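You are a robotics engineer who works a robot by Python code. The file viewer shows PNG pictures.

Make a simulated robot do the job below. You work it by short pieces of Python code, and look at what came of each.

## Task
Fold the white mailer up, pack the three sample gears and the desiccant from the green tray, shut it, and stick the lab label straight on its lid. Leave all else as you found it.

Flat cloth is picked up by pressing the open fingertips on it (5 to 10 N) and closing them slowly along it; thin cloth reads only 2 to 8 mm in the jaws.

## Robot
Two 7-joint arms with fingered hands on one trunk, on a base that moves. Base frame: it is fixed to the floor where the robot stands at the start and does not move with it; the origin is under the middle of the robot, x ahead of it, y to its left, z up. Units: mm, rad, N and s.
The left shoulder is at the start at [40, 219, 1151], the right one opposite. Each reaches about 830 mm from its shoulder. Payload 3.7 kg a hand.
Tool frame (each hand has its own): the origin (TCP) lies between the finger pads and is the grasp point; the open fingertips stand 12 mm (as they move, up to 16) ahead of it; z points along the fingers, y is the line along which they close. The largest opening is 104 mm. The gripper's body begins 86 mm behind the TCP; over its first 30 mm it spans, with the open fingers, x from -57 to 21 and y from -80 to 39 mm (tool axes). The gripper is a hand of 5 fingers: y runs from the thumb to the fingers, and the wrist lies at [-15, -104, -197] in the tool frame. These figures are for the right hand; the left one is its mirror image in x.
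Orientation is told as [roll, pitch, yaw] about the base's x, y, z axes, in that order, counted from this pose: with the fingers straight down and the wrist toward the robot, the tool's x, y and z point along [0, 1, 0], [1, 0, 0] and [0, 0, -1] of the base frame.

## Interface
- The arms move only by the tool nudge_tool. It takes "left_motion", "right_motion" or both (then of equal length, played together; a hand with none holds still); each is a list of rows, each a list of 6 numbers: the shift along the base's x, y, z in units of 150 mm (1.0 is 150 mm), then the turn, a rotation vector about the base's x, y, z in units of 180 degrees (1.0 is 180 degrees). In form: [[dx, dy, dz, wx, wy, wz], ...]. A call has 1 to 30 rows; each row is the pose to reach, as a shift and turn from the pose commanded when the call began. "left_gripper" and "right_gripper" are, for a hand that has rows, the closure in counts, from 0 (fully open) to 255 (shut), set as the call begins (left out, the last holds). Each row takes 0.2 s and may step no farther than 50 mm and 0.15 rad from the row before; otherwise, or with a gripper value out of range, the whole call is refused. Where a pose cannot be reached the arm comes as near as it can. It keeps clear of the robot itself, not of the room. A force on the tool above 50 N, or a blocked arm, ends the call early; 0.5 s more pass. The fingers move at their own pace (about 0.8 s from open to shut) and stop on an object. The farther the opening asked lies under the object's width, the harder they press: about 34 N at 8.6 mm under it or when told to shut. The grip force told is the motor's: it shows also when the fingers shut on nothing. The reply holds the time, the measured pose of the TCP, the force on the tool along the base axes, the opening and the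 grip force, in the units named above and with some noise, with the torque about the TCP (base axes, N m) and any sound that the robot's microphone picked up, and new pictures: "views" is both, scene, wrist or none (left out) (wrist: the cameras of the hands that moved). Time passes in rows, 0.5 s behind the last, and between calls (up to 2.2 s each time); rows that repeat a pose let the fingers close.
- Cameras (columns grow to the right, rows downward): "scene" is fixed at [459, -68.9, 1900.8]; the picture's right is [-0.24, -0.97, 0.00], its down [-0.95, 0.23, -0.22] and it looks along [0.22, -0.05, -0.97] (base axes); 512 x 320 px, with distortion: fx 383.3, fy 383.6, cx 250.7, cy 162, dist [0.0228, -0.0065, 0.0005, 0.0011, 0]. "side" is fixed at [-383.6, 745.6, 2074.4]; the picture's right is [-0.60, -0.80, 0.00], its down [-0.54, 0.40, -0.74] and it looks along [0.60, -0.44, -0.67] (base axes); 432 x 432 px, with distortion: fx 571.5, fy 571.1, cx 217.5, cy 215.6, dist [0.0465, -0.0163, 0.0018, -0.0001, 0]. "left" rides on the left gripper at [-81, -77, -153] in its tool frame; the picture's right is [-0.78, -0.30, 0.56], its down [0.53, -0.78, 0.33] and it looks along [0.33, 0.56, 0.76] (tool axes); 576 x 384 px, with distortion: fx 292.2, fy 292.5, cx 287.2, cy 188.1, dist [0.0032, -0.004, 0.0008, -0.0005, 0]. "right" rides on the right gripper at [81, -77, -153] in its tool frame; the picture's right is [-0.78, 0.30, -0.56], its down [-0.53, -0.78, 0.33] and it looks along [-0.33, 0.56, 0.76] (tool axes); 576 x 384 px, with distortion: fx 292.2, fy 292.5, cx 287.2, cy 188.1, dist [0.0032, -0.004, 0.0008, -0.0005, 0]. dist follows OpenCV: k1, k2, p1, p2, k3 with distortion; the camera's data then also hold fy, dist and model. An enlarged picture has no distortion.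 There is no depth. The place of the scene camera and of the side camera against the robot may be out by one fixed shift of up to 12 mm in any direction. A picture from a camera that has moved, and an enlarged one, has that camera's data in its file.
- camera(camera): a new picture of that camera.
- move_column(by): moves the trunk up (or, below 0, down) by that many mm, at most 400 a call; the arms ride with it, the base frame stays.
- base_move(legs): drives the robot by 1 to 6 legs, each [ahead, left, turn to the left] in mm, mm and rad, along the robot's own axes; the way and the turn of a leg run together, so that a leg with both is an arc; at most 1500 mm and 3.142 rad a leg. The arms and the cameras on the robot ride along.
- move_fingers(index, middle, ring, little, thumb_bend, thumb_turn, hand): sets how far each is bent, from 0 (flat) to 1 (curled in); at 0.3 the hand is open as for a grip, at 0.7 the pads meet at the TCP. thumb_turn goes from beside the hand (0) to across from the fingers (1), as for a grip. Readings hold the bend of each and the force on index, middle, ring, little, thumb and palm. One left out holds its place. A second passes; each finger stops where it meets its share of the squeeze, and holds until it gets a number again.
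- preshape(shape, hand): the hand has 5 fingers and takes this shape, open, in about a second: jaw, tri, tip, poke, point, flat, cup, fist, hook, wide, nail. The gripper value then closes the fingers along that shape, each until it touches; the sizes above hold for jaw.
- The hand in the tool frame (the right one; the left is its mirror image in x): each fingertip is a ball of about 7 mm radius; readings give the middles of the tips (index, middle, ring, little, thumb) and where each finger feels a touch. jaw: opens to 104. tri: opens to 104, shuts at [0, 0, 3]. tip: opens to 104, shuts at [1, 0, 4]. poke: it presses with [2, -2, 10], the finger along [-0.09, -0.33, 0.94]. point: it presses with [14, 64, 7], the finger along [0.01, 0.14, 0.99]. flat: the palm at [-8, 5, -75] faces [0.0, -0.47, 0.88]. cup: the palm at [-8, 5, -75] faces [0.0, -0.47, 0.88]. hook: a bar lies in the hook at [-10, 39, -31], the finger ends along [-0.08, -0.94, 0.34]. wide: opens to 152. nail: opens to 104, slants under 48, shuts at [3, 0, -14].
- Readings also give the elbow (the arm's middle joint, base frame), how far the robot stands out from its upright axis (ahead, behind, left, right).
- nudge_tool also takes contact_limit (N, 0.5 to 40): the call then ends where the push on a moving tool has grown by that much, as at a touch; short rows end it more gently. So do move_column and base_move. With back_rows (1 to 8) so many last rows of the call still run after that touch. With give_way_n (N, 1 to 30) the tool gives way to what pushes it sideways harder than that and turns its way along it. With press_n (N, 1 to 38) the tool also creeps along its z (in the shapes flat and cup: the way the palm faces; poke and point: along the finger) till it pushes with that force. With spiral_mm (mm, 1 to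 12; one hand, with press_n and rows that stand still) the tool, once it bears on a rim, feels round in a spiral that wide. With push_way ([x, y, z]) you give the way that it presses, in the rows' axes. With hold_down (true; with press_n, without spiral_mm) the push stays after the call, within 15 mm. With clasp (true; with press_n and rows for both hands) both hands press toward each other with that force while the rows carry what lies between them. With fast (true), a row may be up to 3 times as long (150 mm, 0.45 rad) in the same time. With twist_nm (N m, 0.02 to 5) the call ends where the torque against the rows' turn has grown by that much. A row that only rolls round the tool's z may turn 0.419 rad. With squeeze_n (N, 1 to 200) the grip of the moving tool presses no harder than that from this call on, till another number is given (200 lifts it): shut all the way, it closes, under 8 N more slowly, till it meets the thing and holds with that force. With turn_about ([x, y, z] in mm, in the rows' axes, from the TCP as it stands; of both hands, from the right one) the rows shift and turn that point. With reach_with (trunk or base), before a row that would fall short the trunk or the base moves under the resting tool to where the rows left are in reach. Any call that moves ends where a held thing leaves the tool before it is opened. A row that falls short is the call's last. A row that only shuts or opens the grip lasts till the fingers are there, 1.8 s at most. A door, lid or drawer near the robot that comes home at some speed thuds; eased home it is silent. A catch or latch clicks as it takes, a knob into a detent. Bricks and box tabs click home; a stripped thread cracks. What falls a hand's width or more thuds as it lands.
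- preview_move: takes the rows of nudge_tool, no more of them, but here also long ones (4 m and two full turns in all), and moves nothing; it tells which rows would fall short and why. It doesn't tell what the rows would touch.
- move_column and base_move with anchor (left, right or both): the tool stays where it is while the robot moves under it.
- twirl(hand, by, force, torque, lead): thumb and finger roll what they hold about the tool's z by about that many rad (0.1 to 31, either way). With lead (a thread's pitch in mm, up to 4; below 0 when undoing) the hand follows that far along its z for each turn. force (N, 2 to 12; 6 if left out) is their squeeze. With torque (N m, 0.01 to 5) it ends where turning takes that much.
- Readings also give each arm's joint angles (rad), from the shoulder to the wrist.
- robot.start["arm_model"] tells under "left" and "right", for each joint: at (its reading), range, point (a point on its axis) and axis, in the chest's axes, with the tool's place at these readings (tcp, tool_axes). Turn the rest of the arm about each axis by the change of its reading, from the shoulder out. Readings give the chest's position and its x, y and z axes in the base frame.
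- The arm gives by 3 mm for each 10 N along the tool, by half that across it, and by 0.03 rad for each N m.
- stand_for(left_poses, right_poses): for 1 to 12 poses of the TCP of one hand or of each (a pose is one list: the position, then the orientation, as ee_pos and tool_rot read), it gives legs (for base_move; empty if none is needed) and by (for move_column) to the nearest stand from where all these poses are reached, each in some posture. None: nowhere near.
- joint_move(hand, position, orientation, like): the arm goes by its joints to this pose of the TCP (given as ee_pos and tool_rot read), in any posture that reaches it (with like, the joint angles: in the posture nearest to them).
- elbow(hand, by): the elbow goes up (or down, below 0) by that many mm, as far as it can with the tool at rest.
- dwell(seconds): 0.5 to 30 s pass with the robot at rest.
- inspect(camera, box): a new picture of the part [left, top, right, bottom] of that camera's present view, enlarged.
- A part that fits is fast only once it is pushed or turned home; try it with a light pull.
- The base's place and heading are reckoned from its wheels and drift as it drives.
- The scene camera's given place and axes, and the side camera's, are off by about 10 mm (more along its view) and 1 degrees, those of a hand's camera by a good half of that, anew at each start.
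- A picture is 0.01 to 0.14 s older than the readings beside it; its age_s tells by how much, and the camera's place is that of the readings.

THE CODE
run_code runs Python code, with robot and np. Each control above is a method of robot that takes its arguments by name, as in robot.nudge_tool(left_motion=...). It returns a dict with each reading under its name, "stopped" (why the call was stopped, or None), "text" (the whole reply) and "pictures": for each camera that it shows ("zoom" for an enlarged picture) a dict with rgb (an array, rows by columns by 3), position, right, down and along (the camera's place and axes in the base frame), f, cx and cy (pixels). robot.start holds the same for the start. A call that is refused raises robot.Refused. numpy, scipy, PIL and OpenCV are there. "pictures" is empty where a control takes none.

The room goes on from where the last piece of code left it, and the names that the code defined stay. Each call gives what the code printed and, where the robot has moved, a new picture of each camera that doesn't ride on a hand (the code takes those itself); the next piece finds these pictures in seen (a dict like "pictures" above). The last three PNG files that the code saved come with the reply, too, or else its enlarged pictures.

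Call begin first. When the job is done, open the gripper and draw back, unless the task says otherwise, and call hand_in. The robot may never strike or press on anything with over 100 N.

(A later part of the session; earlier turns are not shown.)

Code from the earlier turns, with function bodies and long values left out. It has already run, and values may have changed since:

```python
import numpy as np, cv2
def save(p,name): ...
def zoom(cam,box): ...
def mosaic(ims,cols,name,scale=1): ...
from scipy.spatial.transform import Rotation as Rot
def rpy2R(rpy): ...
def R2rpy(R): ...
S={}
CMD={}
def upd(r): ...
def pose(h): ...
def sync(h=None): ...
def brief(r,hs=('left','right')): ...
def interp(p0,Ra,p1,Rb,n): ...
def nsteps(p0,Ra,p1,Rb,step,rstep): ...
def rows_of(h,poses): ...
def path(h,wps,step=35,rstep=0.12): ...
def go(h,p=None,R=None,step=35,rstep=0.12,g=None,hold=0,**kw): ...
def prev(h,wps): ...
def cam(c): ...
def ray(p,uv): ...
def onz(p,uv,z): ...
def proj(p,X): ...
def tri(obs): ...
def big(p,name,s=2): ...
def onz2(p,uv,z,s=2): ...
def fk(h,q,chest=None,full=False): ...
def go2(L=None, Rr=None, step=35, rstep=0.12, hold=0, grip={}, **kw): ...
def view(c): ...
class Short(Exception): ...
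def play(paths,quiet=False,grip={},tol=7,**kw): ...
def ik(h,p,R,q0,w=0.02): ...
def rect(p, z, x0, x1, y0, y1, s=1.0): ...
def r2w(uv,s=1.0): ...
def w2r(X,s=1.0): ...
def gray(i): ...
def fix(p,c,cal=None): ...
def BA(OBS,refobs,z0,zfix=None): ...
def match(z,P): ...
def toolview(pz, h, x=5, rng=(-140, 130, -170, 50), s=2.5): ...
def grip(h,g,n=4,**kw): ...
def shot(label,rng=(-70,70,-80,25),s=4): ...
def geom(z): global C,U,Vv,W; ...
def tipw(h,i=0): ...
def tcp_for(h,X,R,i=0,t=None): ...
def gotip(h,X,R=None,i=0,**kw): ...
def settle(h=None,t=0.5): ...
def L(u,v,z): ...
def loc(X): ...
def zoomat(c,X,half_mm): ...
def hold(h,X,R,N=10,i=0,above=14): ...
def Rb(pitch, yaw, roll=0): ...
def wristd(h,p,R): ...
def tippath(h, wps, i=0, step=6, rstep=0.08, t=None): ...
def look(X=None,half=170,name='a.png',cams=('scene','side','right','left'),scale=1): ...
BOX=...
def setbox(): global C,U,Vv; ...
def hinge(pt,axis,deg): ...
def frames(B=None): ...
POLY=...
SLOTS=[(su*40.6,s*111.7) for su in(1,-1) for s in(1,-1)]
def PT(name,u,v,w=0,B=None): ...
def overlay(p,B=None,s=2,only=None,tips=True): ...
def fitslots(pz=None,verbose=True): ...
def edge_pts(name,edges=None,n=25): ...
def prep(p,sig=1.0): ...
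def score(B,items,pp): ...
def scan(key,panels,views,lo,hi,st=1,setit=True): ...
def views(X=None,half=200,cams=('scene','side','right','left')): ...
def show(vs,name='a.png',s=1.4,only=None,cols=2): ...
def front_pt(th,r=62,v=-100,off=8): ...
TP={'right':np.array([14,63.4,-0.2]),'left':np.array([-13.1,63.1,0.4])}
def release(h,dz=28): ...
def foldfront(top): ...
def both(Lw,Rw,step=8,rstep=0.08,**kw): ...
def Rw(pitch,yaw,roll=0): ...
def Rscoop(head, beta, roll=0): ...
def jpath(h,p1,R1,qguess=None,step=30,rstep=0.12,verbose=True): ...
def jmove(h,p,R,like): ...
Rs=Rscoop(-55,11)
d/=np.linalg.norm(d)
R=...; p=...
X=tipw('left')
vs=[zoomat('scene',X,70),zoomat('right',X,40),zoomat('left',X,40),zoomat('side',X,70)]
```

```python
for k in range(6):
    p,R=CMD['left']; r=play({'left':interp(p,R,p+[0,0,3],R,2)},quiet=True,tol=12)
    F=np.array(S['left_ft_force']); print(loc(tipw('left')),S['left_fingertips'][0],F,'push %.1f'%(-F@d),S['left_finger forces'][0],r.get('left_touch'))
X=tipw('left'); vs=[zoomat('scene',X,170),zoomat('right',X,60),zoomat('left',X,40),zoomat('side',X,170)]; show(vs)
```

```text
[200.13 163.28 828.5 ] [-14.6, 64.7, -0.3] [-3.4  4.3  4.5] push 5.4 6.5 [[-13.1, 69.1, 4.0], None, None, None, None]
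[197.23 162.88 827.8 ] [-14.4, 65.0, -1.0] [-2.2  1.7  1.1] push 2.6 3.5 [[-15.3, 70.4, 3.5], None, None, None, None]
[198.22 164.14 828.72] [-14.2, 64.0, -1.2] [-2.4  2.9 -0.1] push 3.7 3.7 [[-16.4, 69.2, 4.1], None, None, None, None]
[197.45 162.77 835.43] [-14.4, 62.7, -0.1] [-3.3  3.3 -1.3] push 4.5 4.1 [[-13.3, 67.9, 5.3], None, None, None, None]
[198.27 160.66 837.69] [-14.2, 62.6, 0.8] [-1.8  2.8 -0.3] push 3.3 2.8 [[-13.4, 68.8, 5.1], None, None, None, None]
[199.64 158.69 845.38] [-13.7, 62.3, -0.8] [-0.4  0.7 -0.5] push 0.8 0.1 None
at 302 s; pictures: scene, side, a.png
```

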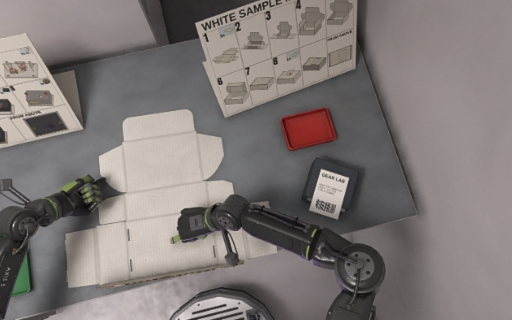

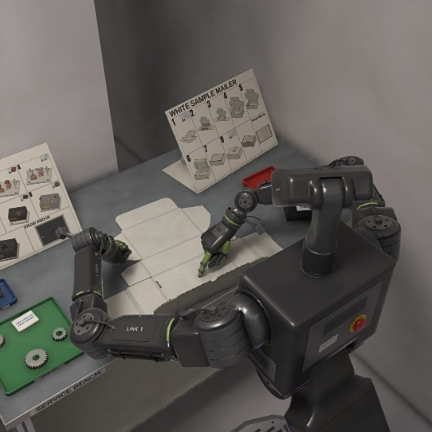

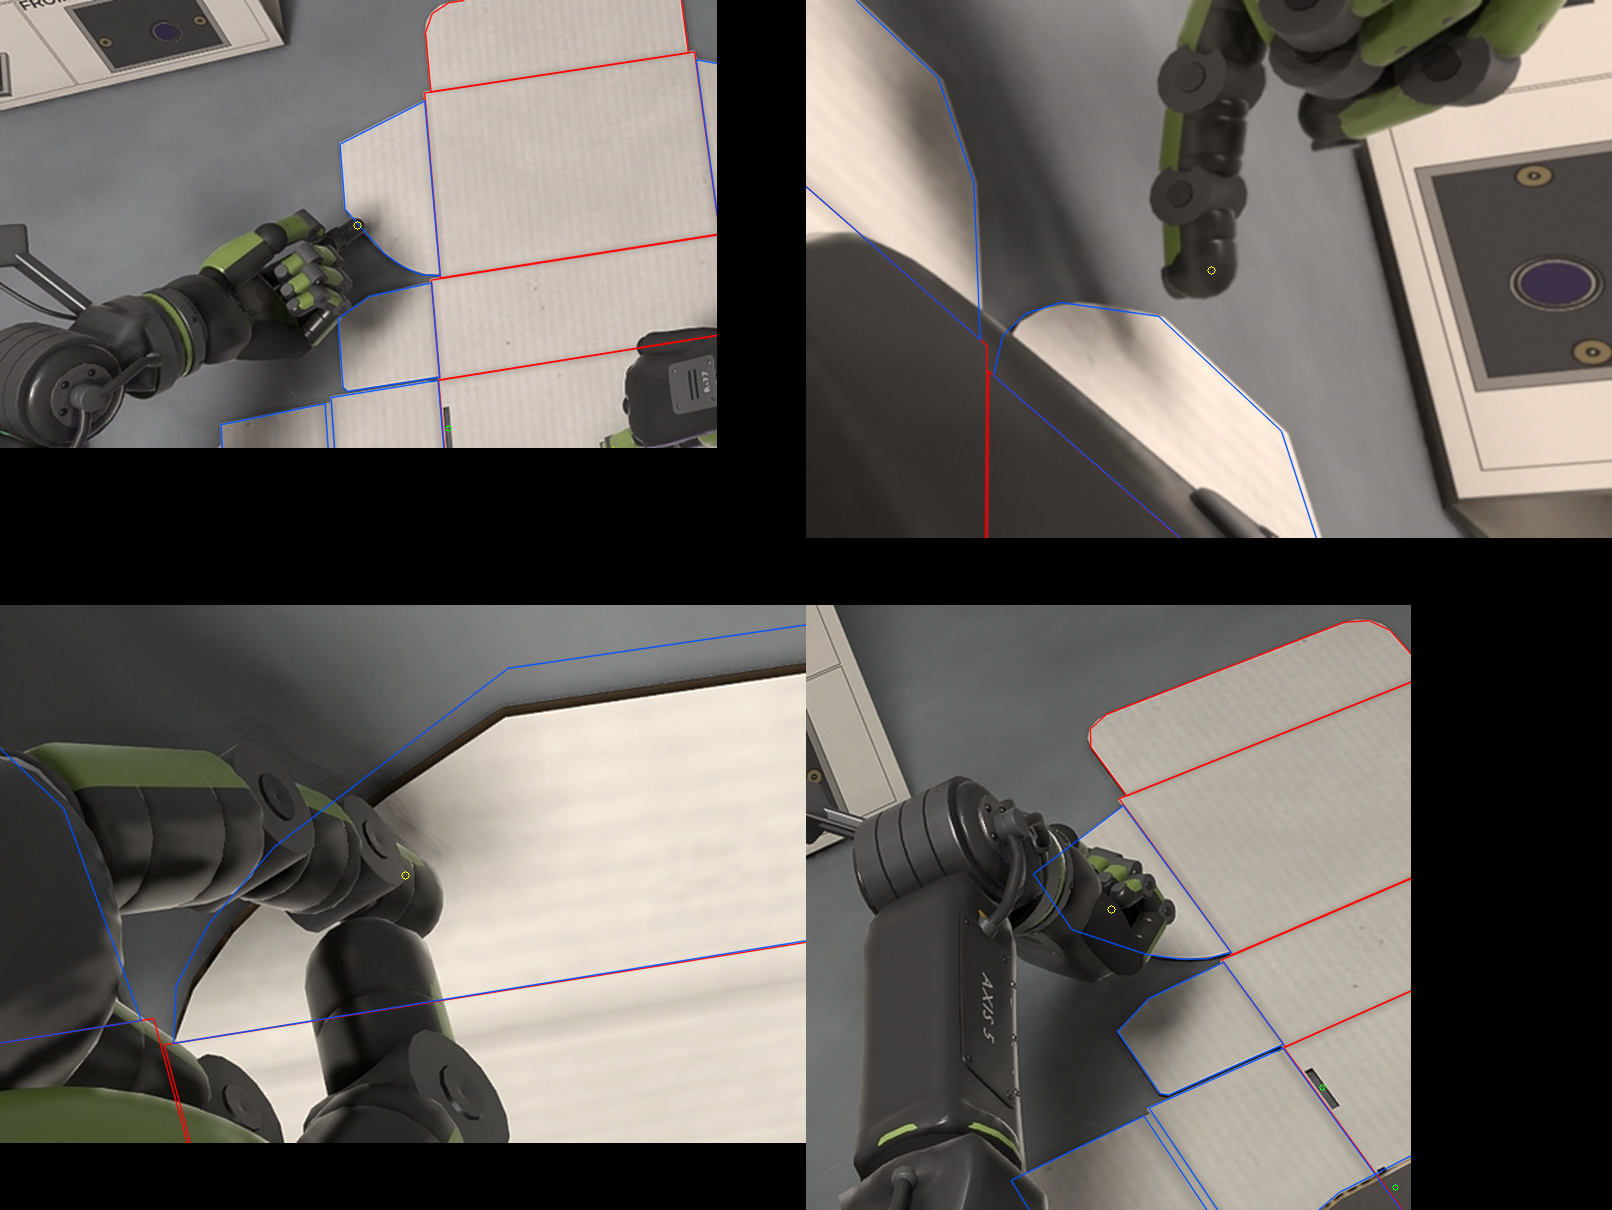

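```python
r=play({'right':[CMD['right']]*5},press_n=25,push_way=[0,0,-1],hold_down=True,quiet=True); print(S['right_ft_force'])
fitslots()
Rs=Rscoop(-55,7); d=Rs[:,2].copy(); d[2]=0; d/=np.linalg.norm(d)
gotip('left',L(194,180,845),Rs,quiet=True); gotip('left',L(194,180,834),Rs,quiet=True); settle('left')
r=gotip('left',L(194,180,820),step=1.5,contact_limit=1.5,quiet=True); upd(robot.dwell(seconds=0.5)); print(loc(tipw('left')),S['left_ft_force'],r.get('left_touch'))
for k in range(8):
    p,R=CMD['left']; r=play({'left':interp(p,R,p+d*3,R,1)},quiet=True)
    F=np.array(S['left_ft_force']); print(loc(tipw('left')),F,'push %.1f'%(-F@d),r.get('left_touch'))
    if -F@d>2.2+0.4*max(F[2],0): break
```

```text
[-4.2, -5.6, 24.1]
slots 4 [539.13 127.23] -4.076838563821931 res 7.21014501605697
[193.96 180.27 826.35] [0.2, 0.4, 3.1] [[-12.0, 67.1, 4.0], None, None, None, None]
[195.97 179.22 825.77] [-1.3  1.3  2.9] push 1.8 [[-11.1, 68.0, 4.7], None, None, None, None]
[198.61 175.04 827.48] [-0.9  1.   4.6] push 1.3 [[-10.2, 69.4, 4.8], None, None, None, None]
[200.82 172.29 826.72] [0.7 1.1 3.6] push 0.6 [[-9.8, 68.9, 4.5], None, None, None, None]
[201.43 170.64 826.43] [0.3 1.3 3.8] push 1.0 [[-11.4, 68.4, 3.0], None, None, None, None]
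[203.2  169.03 827.32] [0.2 0.  2.6] push -0.1 [[-10.2, 68.9, 4.2], None, None, None, None]
[204.65 167.08 828.42] [-1.9  1.2  3.9] push 2.0 [[-12.3, 68.0, 5.6], None, None, None, None]
[205.3  165.3  826.52] [-4.7  4.5  5.9] push 6.3 [[-11.6, 67.2, 5.6], None, None, None, None]
at 313 s; pictures: scene, side, 429_zoom.png
```

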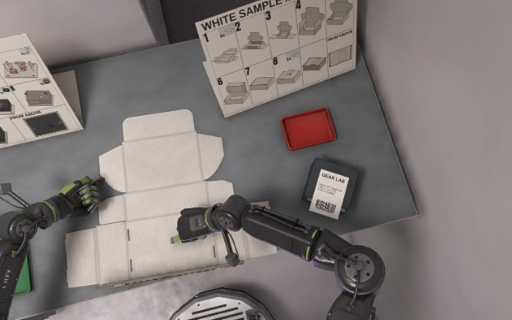

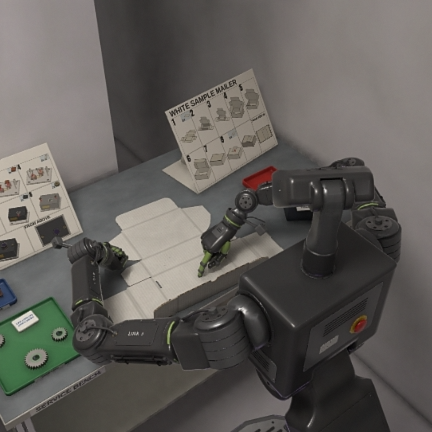

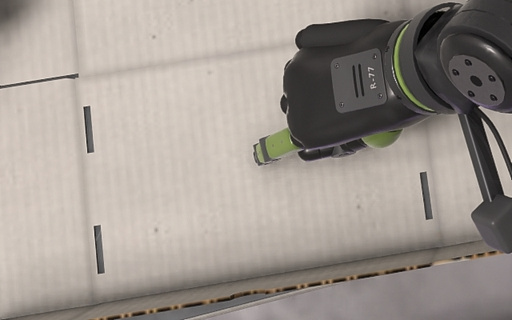

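```python
def fitslots(pz=None,verbose=True):
    pz=zoomat('scene',L(0,0,822),110) if pz is None else pz
    x0,y0=BOX['x'],BOX['y']; box=(x0-120,x0+120,y0-160,y0+160); t=rect(pz,821.5,*box,s=2); g=cv2.cvtColor(t,cv2.COLOR_RGB2GRAY)
    bh=cv2.morphologyEx(g,cv2.MORPH_BLACKHAT,np.ones((1,21),np.uint8)); n,lab,st,ce=cv2.connectedComponentsWithStats((bh>45).astype(np.uint8))
    A=[];Bq=[]
    for i in range(1,n):
        if 54<st[i,3]<72 and st[i,2]<26 and st[i,4]>200:
            X=np.array([box[1]-ce[i][1]/2,box[3]-ce[i][0]/2]); d=[np.linalg.norm(PT('base',a,b)[:2]-X) for a,b in SLOTS]
            if min(d)<30: A.append(SLOTS[int(np.argmin(d))]); Bq.append(X)
    A=np.array(A);Bq=np.array(Bq)
    while len(A)>=2:
        a=A-A.mean(0);b=Bq-Bq.mean(0); th=np.arctan2((a[:,0]*b[:,1]-a[:,1]*b[:,0]).sum(),(a*b).sum())
        Rm=np.array([[np.cos(th),-np.sin(th)],[np.sin(th),np.cos(th)]]); c=Bq.mean(0)-Rm@A.mean(0); res=np.linalg.norm(A@Rm.T+c-Bq,axis=1)
        if res.max()<1.0:
            BOX.update(x=c[0],y=c[1],yaw=np.degrees(th)); setbox()
            if verbose: print('slots',len(A),c,np.degrees(th),'res',res.max())
            return c
        k=res.argmax(); A=np.delete(A,k,0); Bq=np.delete(Bq,k,0)
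    print('slot fit failed'); return None
fitslots()
NAIL={'left':np.array([-12,68,5.5]),'right':np.array([12,68,5.5])}
p,R=CMD['left']; N0=p+R@NAIL['left']; print(loc(N0))
axis_pt=L(77.8,0,821); side=np.cross(d,[0,0,1.])
def liftpath(ths,extra):
    out=[]
    for th,ex in zip(ths,extra):
        Rr_=Rot.from_rotvec(-Vv*np.radians(th)).as_matrix()
        X=axis_pt+Rr_@(N0-axis_pt); Rn=Rr_@Rot.from_rotvec(side*np.radians(ex)).as_matrix()@R
        out.append((X-Rn@NAIL['left'],Rn))
    return out
ths=np.arange(1,13)*1.25; extra=np.clip((ths-1.2)*2.2,0,24)
ps=liftpath(ths,extra)
print([ (round(float((pp+RR@np.array([-13,28,-82]))[2])),round(float((pp+RR@np.array([-13,50,-38]))[2]))) for pp,RR in ps])
r=play({'left':ps},press_n=4.5,push_way=[float(x) for x in d]); print(loc(tipw('left')),S['left_fingertips'][0])
X=tipw('left'); vs=[zoomat('scene',X,170),zoomat('right',X,60),zoomat('left',X,40),zoomat('side',X,170)]; show(vs)
```

```text
slots 3 [539.89 124.9 ] -4.063797440588672 res 0.3089307324290777
[206.82 159.95 819.74]
[(872, 845), (869, 845), (867, 846), (864, 846), (862, 846), (859, 846), (856, 846), (853, 846), (850, 846), (848, 846), (850, 849), (851, 851)]
t=315.6 stopped=None
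 left p=[725.3, 270.5, 908.1] rpy=[-2.682, 1.072, -0.6] F=[-0.2, -0.4, 0.0] w=0.2 g=0.1 ff=[0.0, 0.0, 0.0, 0.0, 0.0, 0.1]
  | right_still pressing with: 25
  | right_touch: [[17.4, 67.3, 3.8], -, -, -, -]
  | left joints allow a turn about the tool's z of: [0.873, -0.698]
[211.73 151.32 857.23] [-14.4, 61.7, 0.6]
at 316 s; pictures: scene, side, a.png
```

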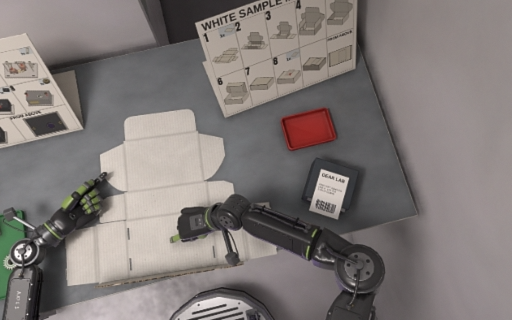

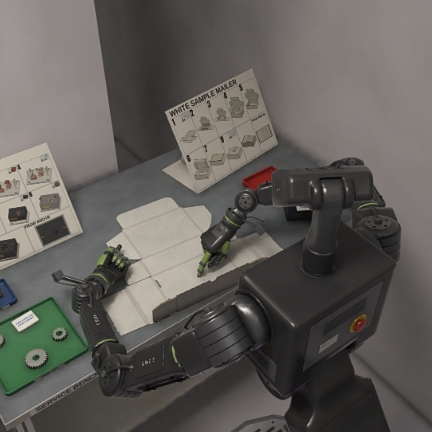

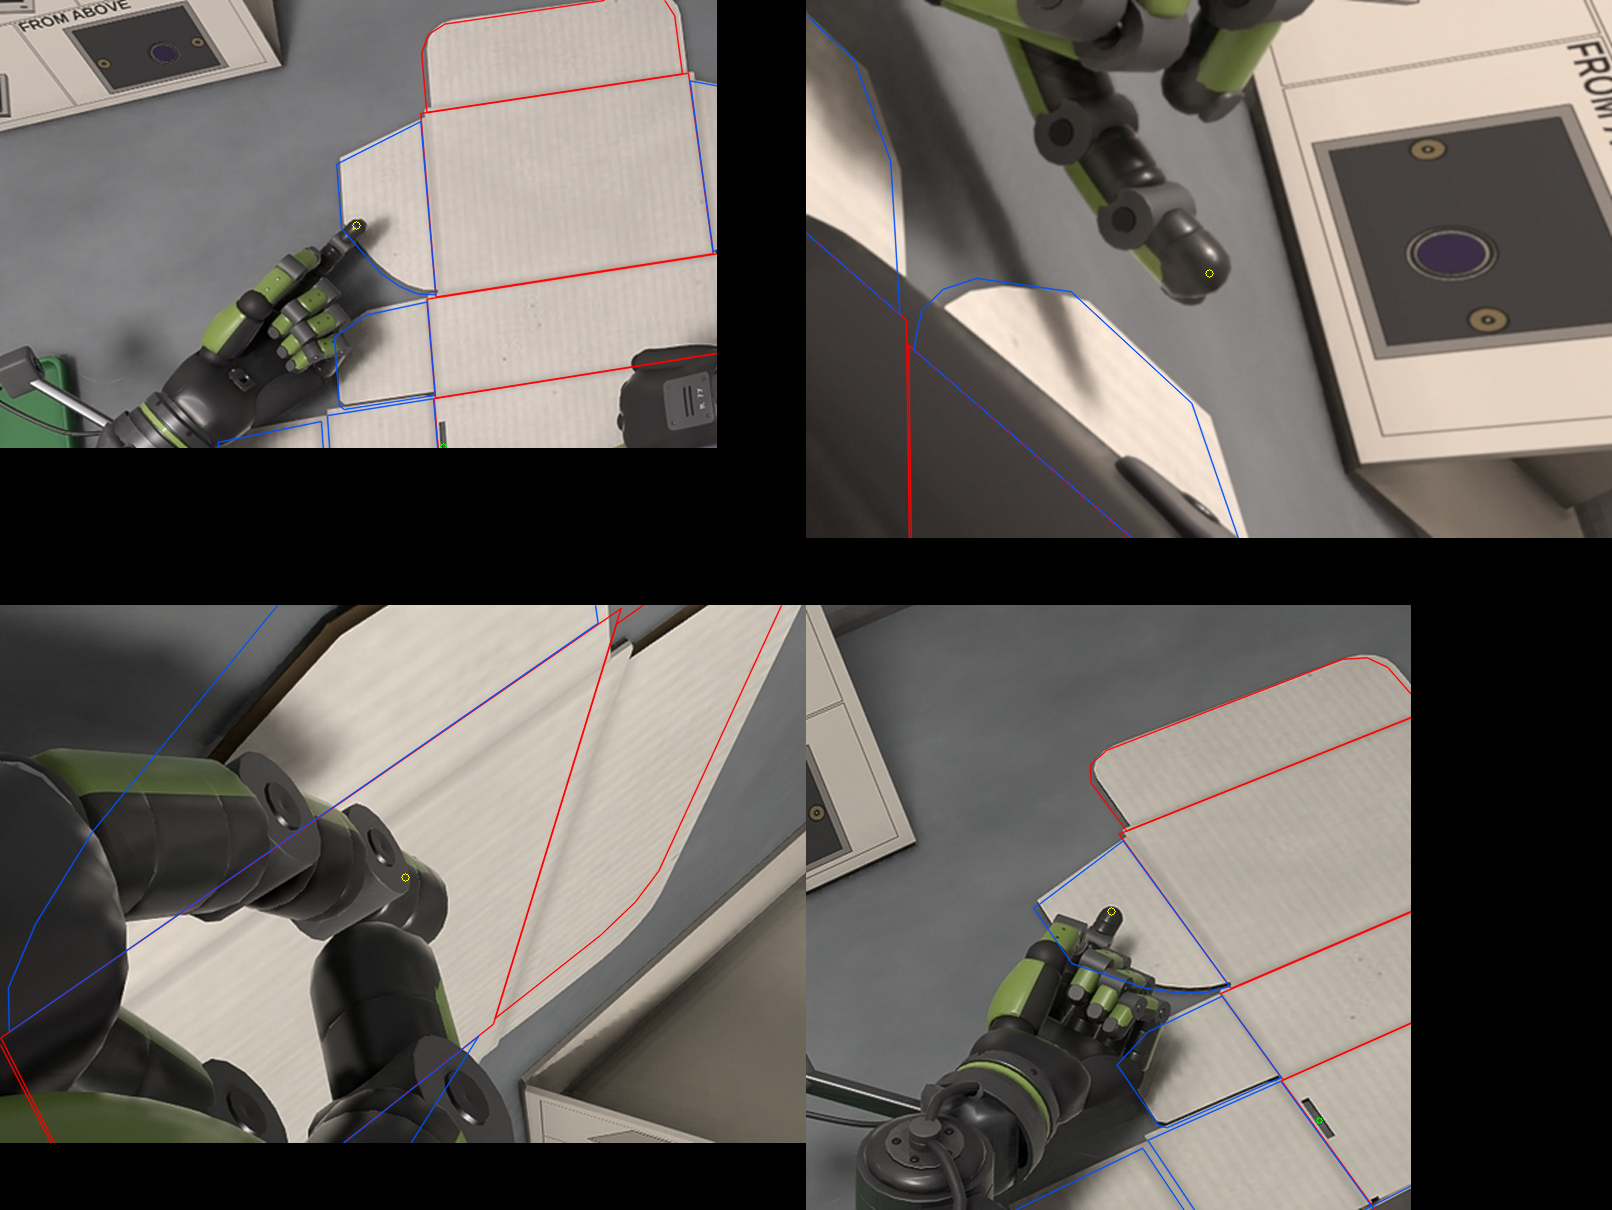

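```python
settle('left')
play({'left':tippath('left',[(L(170,215,862),None),(L(165,225,850),Rscoop(-55,0))],step=15,t=TP['left'])},quiet=True); settle('left')
fitslots()
vs=[zoomat('scene',L(230,0,830),190),zoomat('side',L(220,50,830),190),zoomat('side',L(210,150,825),55),zoomat('left',L(215,170,825),50)]
scan('back',['tuck','wL','wR','eBL','eBR'],vs[:2],-3,12,0.25); scan('wL',['wL'],vs[:3],-5,20,0.5)
show(vs)
```

```text
slots 3 [541.   125.23] -4.888528994160593 res 0.30865831104405145
back = 0.0 score 2409 median 999
wL = 1.0 score 774 median 319
at 320 s; pictures: scene, side, a.png
```

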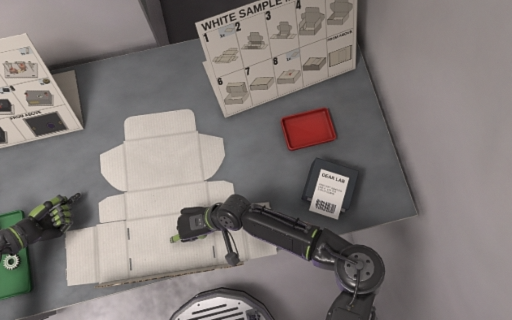

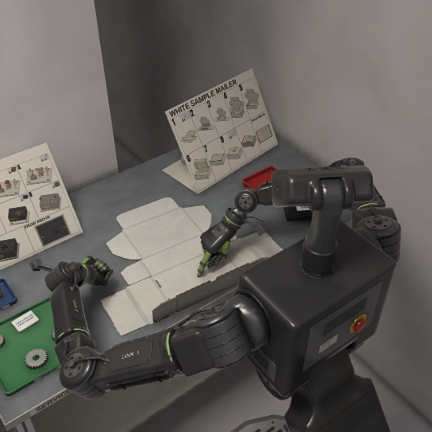

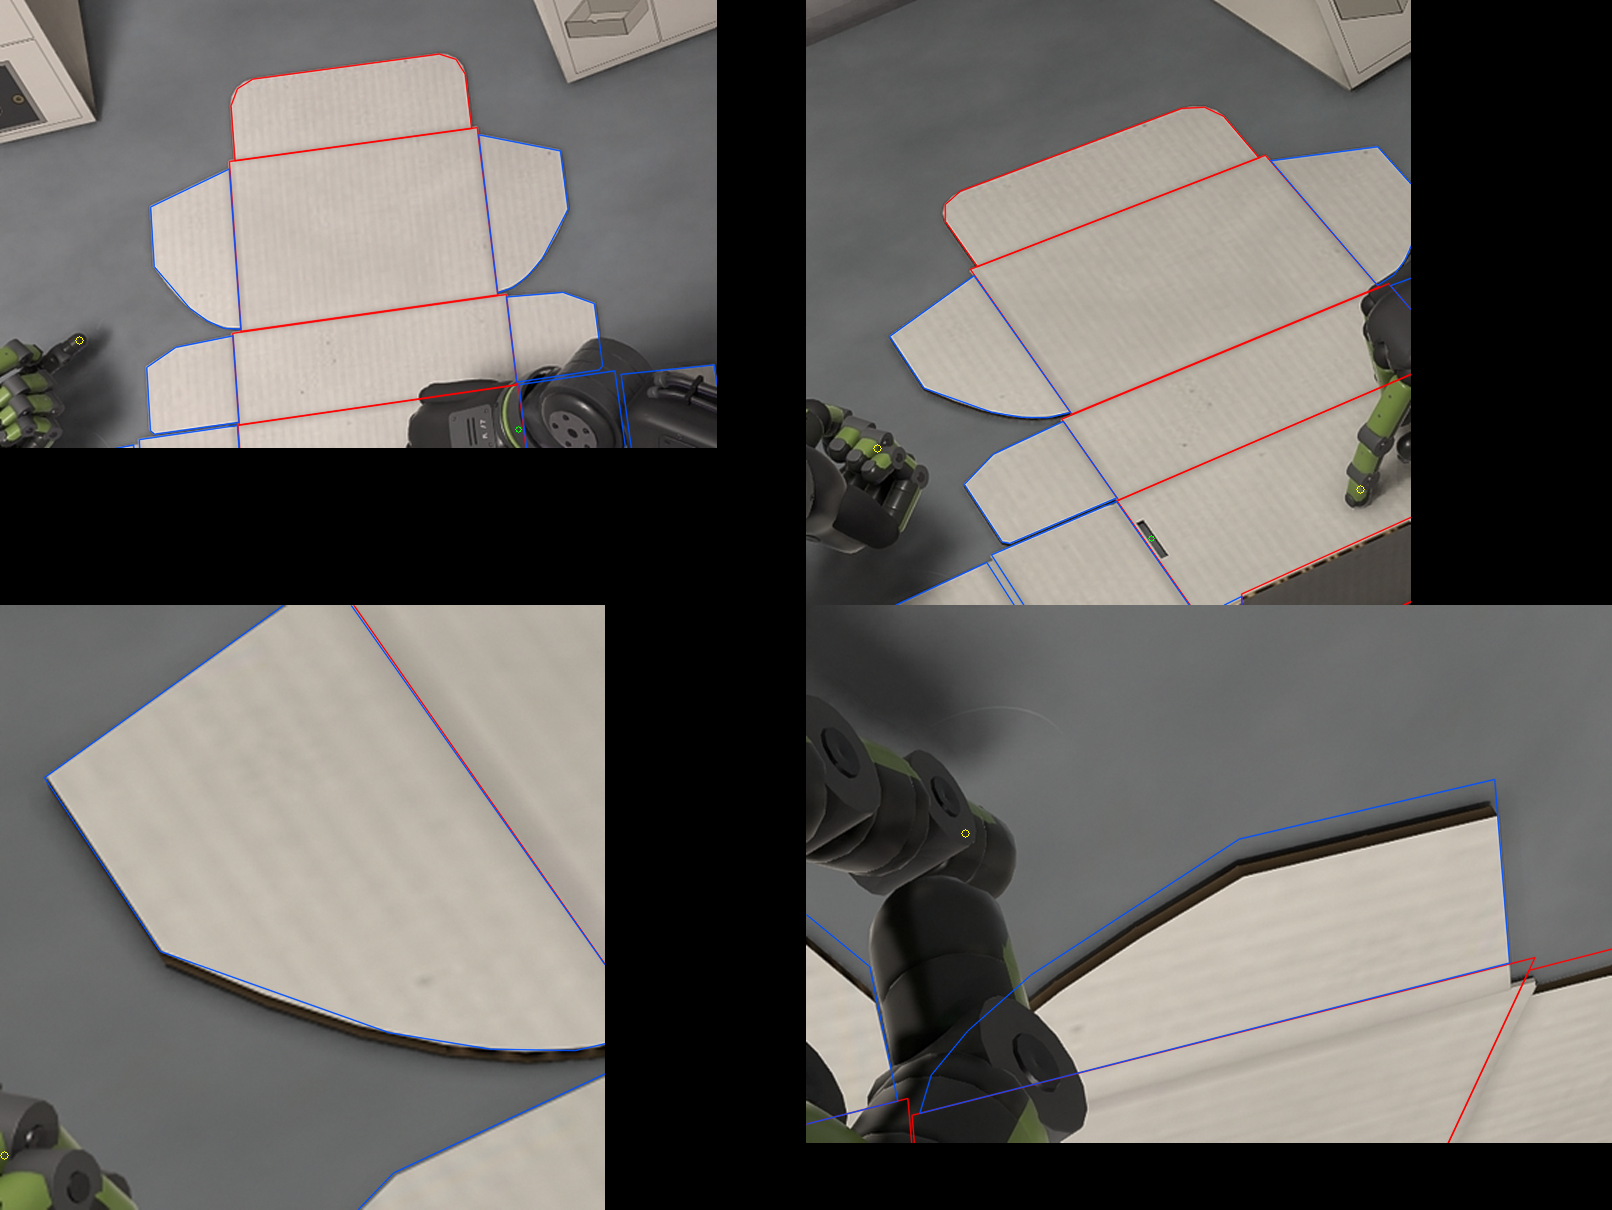

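```python
BOX.update(wL=0,back=0)
HAND={'point':{'idx1':((12,28,-82),(12.5,50,-38),9),'idx2':((12.5,50,-38),(13,58,-13),7.5),'idx3':((13,58,-13),(14,63.4,0),7),
 'mid1':((-8,28,-84),(-9,22,-32),9),'mid2':((-9,22,-32),(-9,-8,-38),8.5),'rng1':((-26,25,-84),(-25,18,-36),9),'rng2':((-25,18,-36),(-25,-11,-43),8.5),'lit1':((-46,15,-86),(-41,10,-46),9),'lit2':((-41,10,-46),(-38,-11,-50),8.5),
 'th1':((2,-30,-95),(8,-25,-55),16),'th2':((8,-25,-52),(14,10,-30),9.5),'th3':((14,10,-30),(17,30,-27),8)}}
COMMON={'p1':((6,18,-87),(3,-40,-120),16),'p2':((-15,20,-88),(-15,-45,-122),18),'p3':((-42,10,-88),(-35,-42,-120),16),'wr':((-15,-62,-142),(-15,-104,-197),36),'wc':((-15,-104,-197),(-15,-104,-197),48),'cam':((88,-86,-165),(88,-86,-165),22),'strut':((88,-86,-165),(0,-100,-185),7)}
def spheres(h,shape='point'):
    out=[];nm=[]
    for n,(a,b,r) in {**HAND[shape],**COMMON}.items():
        a=np.array(a,float);b=np.array(b,float);k=int(np.linalg.norm(b-a)/(r*0.5))+1
        for s in np.linspace(0,1,k+1 if k>1 else 1): out.append(np.r_[(a+(b-a)*s)*([-1,1,1] if h=='left' else 1),r]); nm.append(n)
    return np.array(out),np.array(nm)
def polydist(P,pl):
    pl=np.array(pl,float); q=P[:,:2]; a=pl; b=np.roll(pl,-1,0); ab=b-a
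    t=np.clip(((q[:,None]-a)*ab).sum(2)/(ab*ab).sum(1),0,1); d=np.linalg.norm(q[:,None]-(a+t[...,None]*ab),axis=2).min(1)
    cr=ab[:,0]*(q[:,None,1]-a[:,1])-ab[:,1]*(q[:,None,0]-a[:,0]); ins=(cr>=0).all(1)|(cr<=0).all(1)
    return np.hypot(np.where(ins,0,d),P[:,2])
OBST={'dispenser':((515,-380,820),(660,-222,892)),'tray':((480,478,820),(700,760,838)),'cardR':((855,-480,820),(1050,-85,1060)),'cardL':((912,305,820),(1100,700,1060)),'redtray':((690,-345,820),(800,-205,845))}
def clear(h,p,R,B=None,shape='point',skip=(),F=None):
    sp,nm=spheres(h,shape); Wp=sp[:,:3]@R.T+p; F=frames(B) if F is None else F; res={}
    for n,pl in POLY.items():
        Ti=np.linalg.inv(F[n]); d=polydist(Wp@Ti[:3,:3].T+Ti[:3,3],pl)-sp[:,3]-0.75
        for part in set(nm):
            if (part,n) in skip or part in skip: continue
            res[(part,n)]=d[nm==part].min()
    for on,(lo,hi) in {**OBST,'table':((450,-540,700),(1150,1200,820))}.items():
        d=np.linalg.norm(np.maximum(np.maximum(np.array(lo)-Wp,Wp-np.array(hi)),0),axis=1)-sp[:,3]
        for part in set(nm):
            if part in skip: continue
            res[(part,on)]=d[nm==part].min()
    return res
def worst(res,n=4,thr=12): return ', '.join('%s/%s %.0f'%(k[0],k[1],v) for k,v in sorted(res.items(),key=lambda x:x[1])[:n] if v<thr)
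def handhand(pl,Rl,pr,Rr,sl='point',sr='point'):
    a,na=spheres('left',sl); b,nb=spheres('right',sr); A=a[:,:3]@Rl.T+pl; Bq=b[:,:3]@Rr.T+pr
    D=np.linalg.norm(A[:,None]-Bq,axis=2)-a[:,3:4]-b[:,3]; i,j=np.unravel_index(D.argmin(),D.shape); return round(float(D[i,j])),str(na[i]),str(nb[j])
def drawhand(pz,h,s=1.4,shape='point'):
    im=cv2.resize(pz['rgb'],None,fx=s,fy=s,interpolation=cv2.INTER_CUBIC); p,R=pose(h); sp,nm=spheres(h,shape); Wp=sp[:,:3]@R.T+p; M=np.zeros(im.shape[:2],np.uint8)
    for X,r_ in zip(Wp,sp[:,3]):
        uv=proj(pz,X)[0]*s; cv2.circle(M,tuple(uv.astype(int)),int(r_*s*pz['f']/((X-pz['position'])@pz['along'])),255,-1)
    im[cv2.Canny(M,50,100)>0]=(255,0,0); return im
ims=[]
for h in('left','right'):
    p,R=pose(h); X=p+R@np.array([0,-20,-90])
    ims+=[drawhand(zoomat('scene',X,150),h),drawhand(zoomat('side',X,170),h)]
mosaic(ims,2,'a.png')
```

```text
at 320 s; pictures: a.png
```

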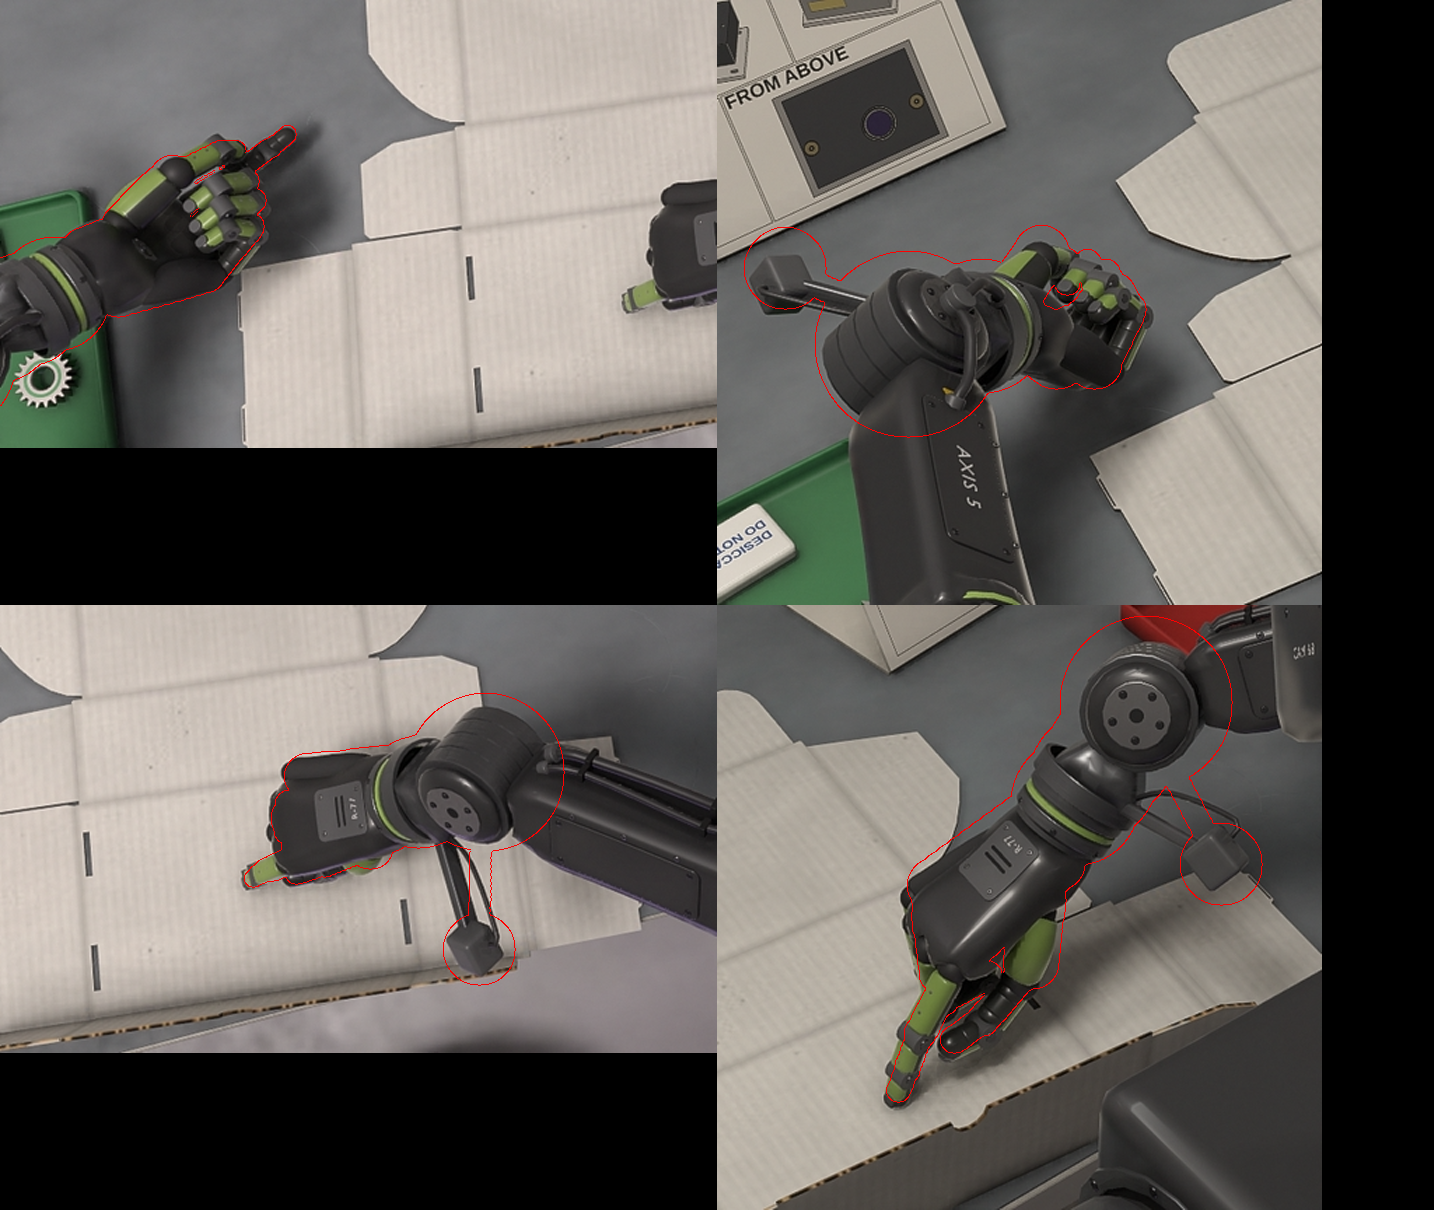

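```python
_frames0=frames
BOX.update(h=0,tilt=0)
def frames(B=None):
    B=BOX if B is None else B
    F=_frames0(B)
    if B.get('h',0) or B.get('tilt',0):
        T0=F['base']; M=hinge((-77.8,0),(0,1,0),B['tilt']); M[2,3]+=B['h']; G=T0@M@np.linalg.inv(T0); F={k:G@v for k,v in F.items()}
    return F
for roll in (30,-30):
    R=Rscoop(-78,5,roll); p,_=tcp_for('left',L(165,225,840),R); print(roll,loc(p+R@np.array([41,10,-46])),wristd('left',p,R),wristd('left',*tcp_for('left',L(160,90,829),R)),wristd('left',*tcp_for('left',L(190,150,829),R)))
release('right',30)
play({'right':tippath('right',[(L(0,-10,960),Rb(0,80))],step=30,rstep=0.12,t=TP['right'])},quiet=True)
go('right',L(-79,10,960),Rb(0,0),quiet=True)
upd(robot.preshape(shape='jaw',hand='right')); grip('right',130); settle('right')
vs=views(cams=('scene','side','right')); fitslots(); scan('front',['front','eFL','eFR'],vs,80,100); print(S['right_fingertips'])
go('right',PT('front',-77.8-50,5),Rb(0,0),step=15); settle('right')
vs=views(); show(vs)
```

```text
30 [ 84.59 253.52 861.33] 526.7242934226458 492.8937695068231 530.4501371533285
-30 [135.85 259.57 915.43] 673.7879672386108 639.2333536411716 678.6953546025828
slots 4 [540.99 125.15] -4.918882738043566 res 0.27128668515118354
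front = 87.0 score 1139 median 511
[[5.2, 33.1, 3.7], [-10.8, 33.1, 4.2], [-27.8, 33.3, -0.2], [-41.9, 35.3, -11.8], [0.0, -32.9, 2.6]]
t=330.1 stopped=None
 right p=[462.2, 134.5, 870.8] rpy=[0.002, 0.001, -0.083] F=[1.3, -0.1, 0.8] w=51.1 g=0.1 ff=[0.0, 0.0, 0.0, 0.0, 0.0, 0.1]
  | right joints allow a turn about the tool's z of: [1.047, -1.571]
at 331 s; pictures: scene, side, a.png
```

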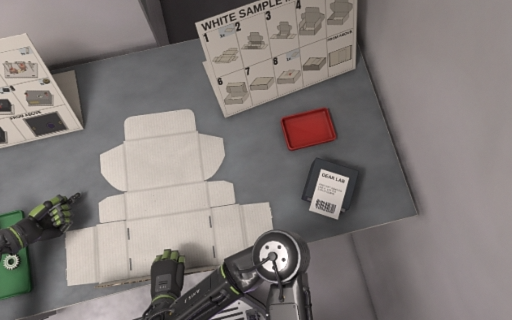

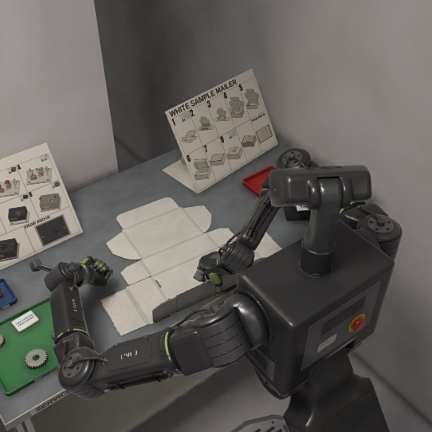

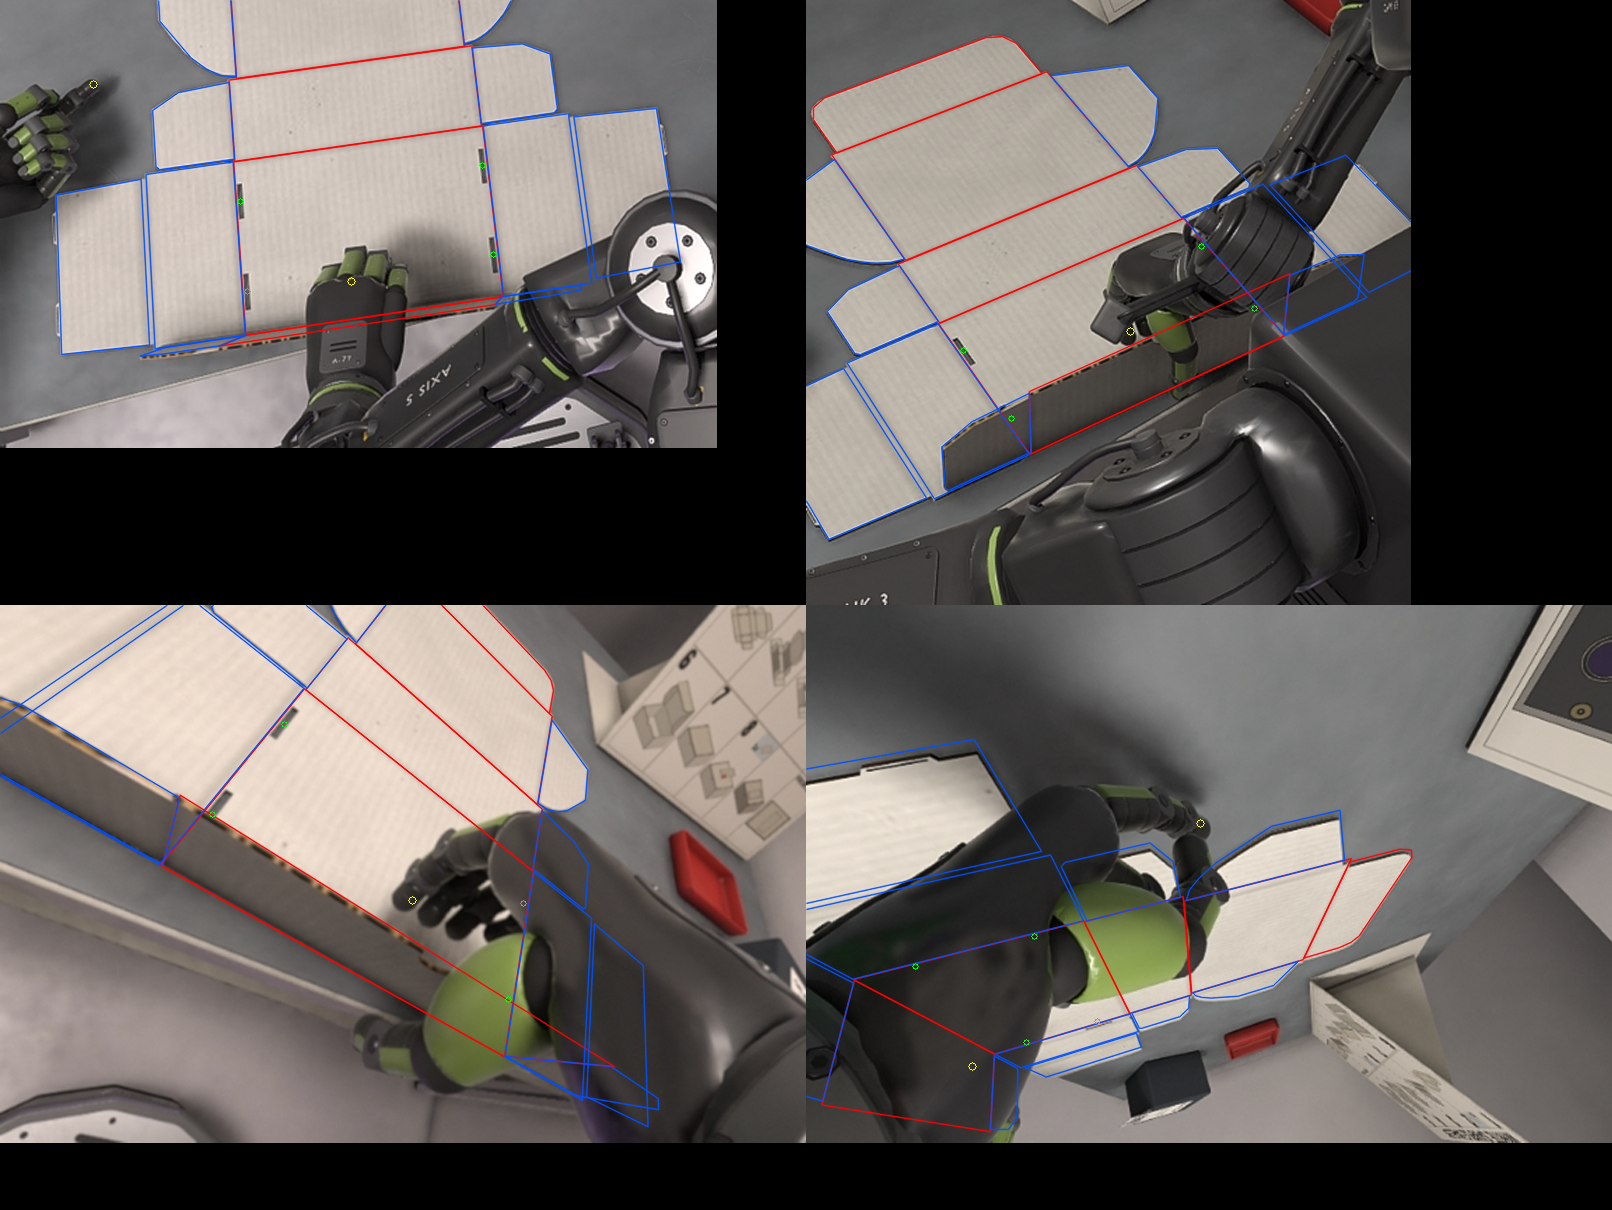

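```python
Rs=Rscoop(-68,6); Xp=L(200,212,845)
B=dict(BOX,h=110,tilt=22,back=9,lid=8,tuck=5)
p,R=tcp_for('left',Xp,Rs,t=TP['left']); print(wristd('left',p,R),worst(clear('left',p,R,B),thr=40))
prev('left',[(p,R)])
play({'left':tippath('left',[(Xp,Rs)],step=15,t=TP['left'])},quiet=True)
r=grip('right',255,n=5,squeeze_n=14); brief(r,['right'])
p,R=CMD['right']; P0=(p.copy(),R.copy())
piv=L(330,0,821)
def lifted(a):
    Q=Rot.from_rotvec(Vv*np.radians(a)).as_matrix(); return piv+Q@(P0[0]-piv),Q@P0[1]
r=play({'right':[lifted(a) for a in np.arange(1,11)]}); upd(robot.dwell(seconds=2)); print(S['right_ft_force'],S['right_torque'])
BOX.update(h=408*np.sin(np.radians(10)),tilt=12,back=4)
vs=[zoomat('scene',L(120,0,850),280),zoomat('side',L(130,50,850),280),zoomat('side',L(190,150,835),90),fix(cam('left'),'left')]; show(vs)
```

```text
580.319466400354 idx3/table 18, idx2/table 24, idx3/wL 30, idx1/table 33
every row is in reach
left fingertips at the last pose, as now bent (base frame): [[758.0, 318.0, 847.0], [722.0, 359.0, 922.0], [706.0, 359.0, 925.0], [693.0, 360.0, 926.0], [756.0, 342.0, 881.0]]
t=334.8 stopped=None
 right p=[462.0, 134.6, 870.7] rpy=[0.003, 0.002, -0.078] F=[-0.6, 0.5, -0.1] w=0.0 g=14.0 ff=[6.0, 3.2, 3.4, 0.5, 13.0, 0.0]
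  | left_mean force: [0.07, 0.06, 0.05]
  | right_mean force: [-0.02, 0.15, -0.03]
  | right_touch: [[7.1, 1.0, 4.3], [-9.5, 1.4, 4.3], [-27.9, -0.3, 0.9], [-42.5, -2.0, -11.7], [-0.1, -2.3, 1.7]]
  | right joints allow a turn about the tool's z of: [1.047, -1.571]
t=337.2 stopped=None
 right p=[478.0, 134.6, 940.7] rpy=[0.004, 0.169, -0.082] F=[0.6, 1.0, -0.8] w=0.0 g=13.9 ff=[6.5, 3.0, 2.5, 0.3, 12.1, 0.0]
  | right_touch: [[7.5, 1.5, 3.9], [-10.9, -0.4, 3.7], [-26.6, -0.9, 2.0], -, [-0.1, -2.4, 2.2]]
  | right joints allow a turn about the tool's z of: [2.094, -4.363]
[-1.2, 0.2, 0.0] [-0.02, 0.0, 0.02]
at 339 s; pictures: scene, side, a.png
```

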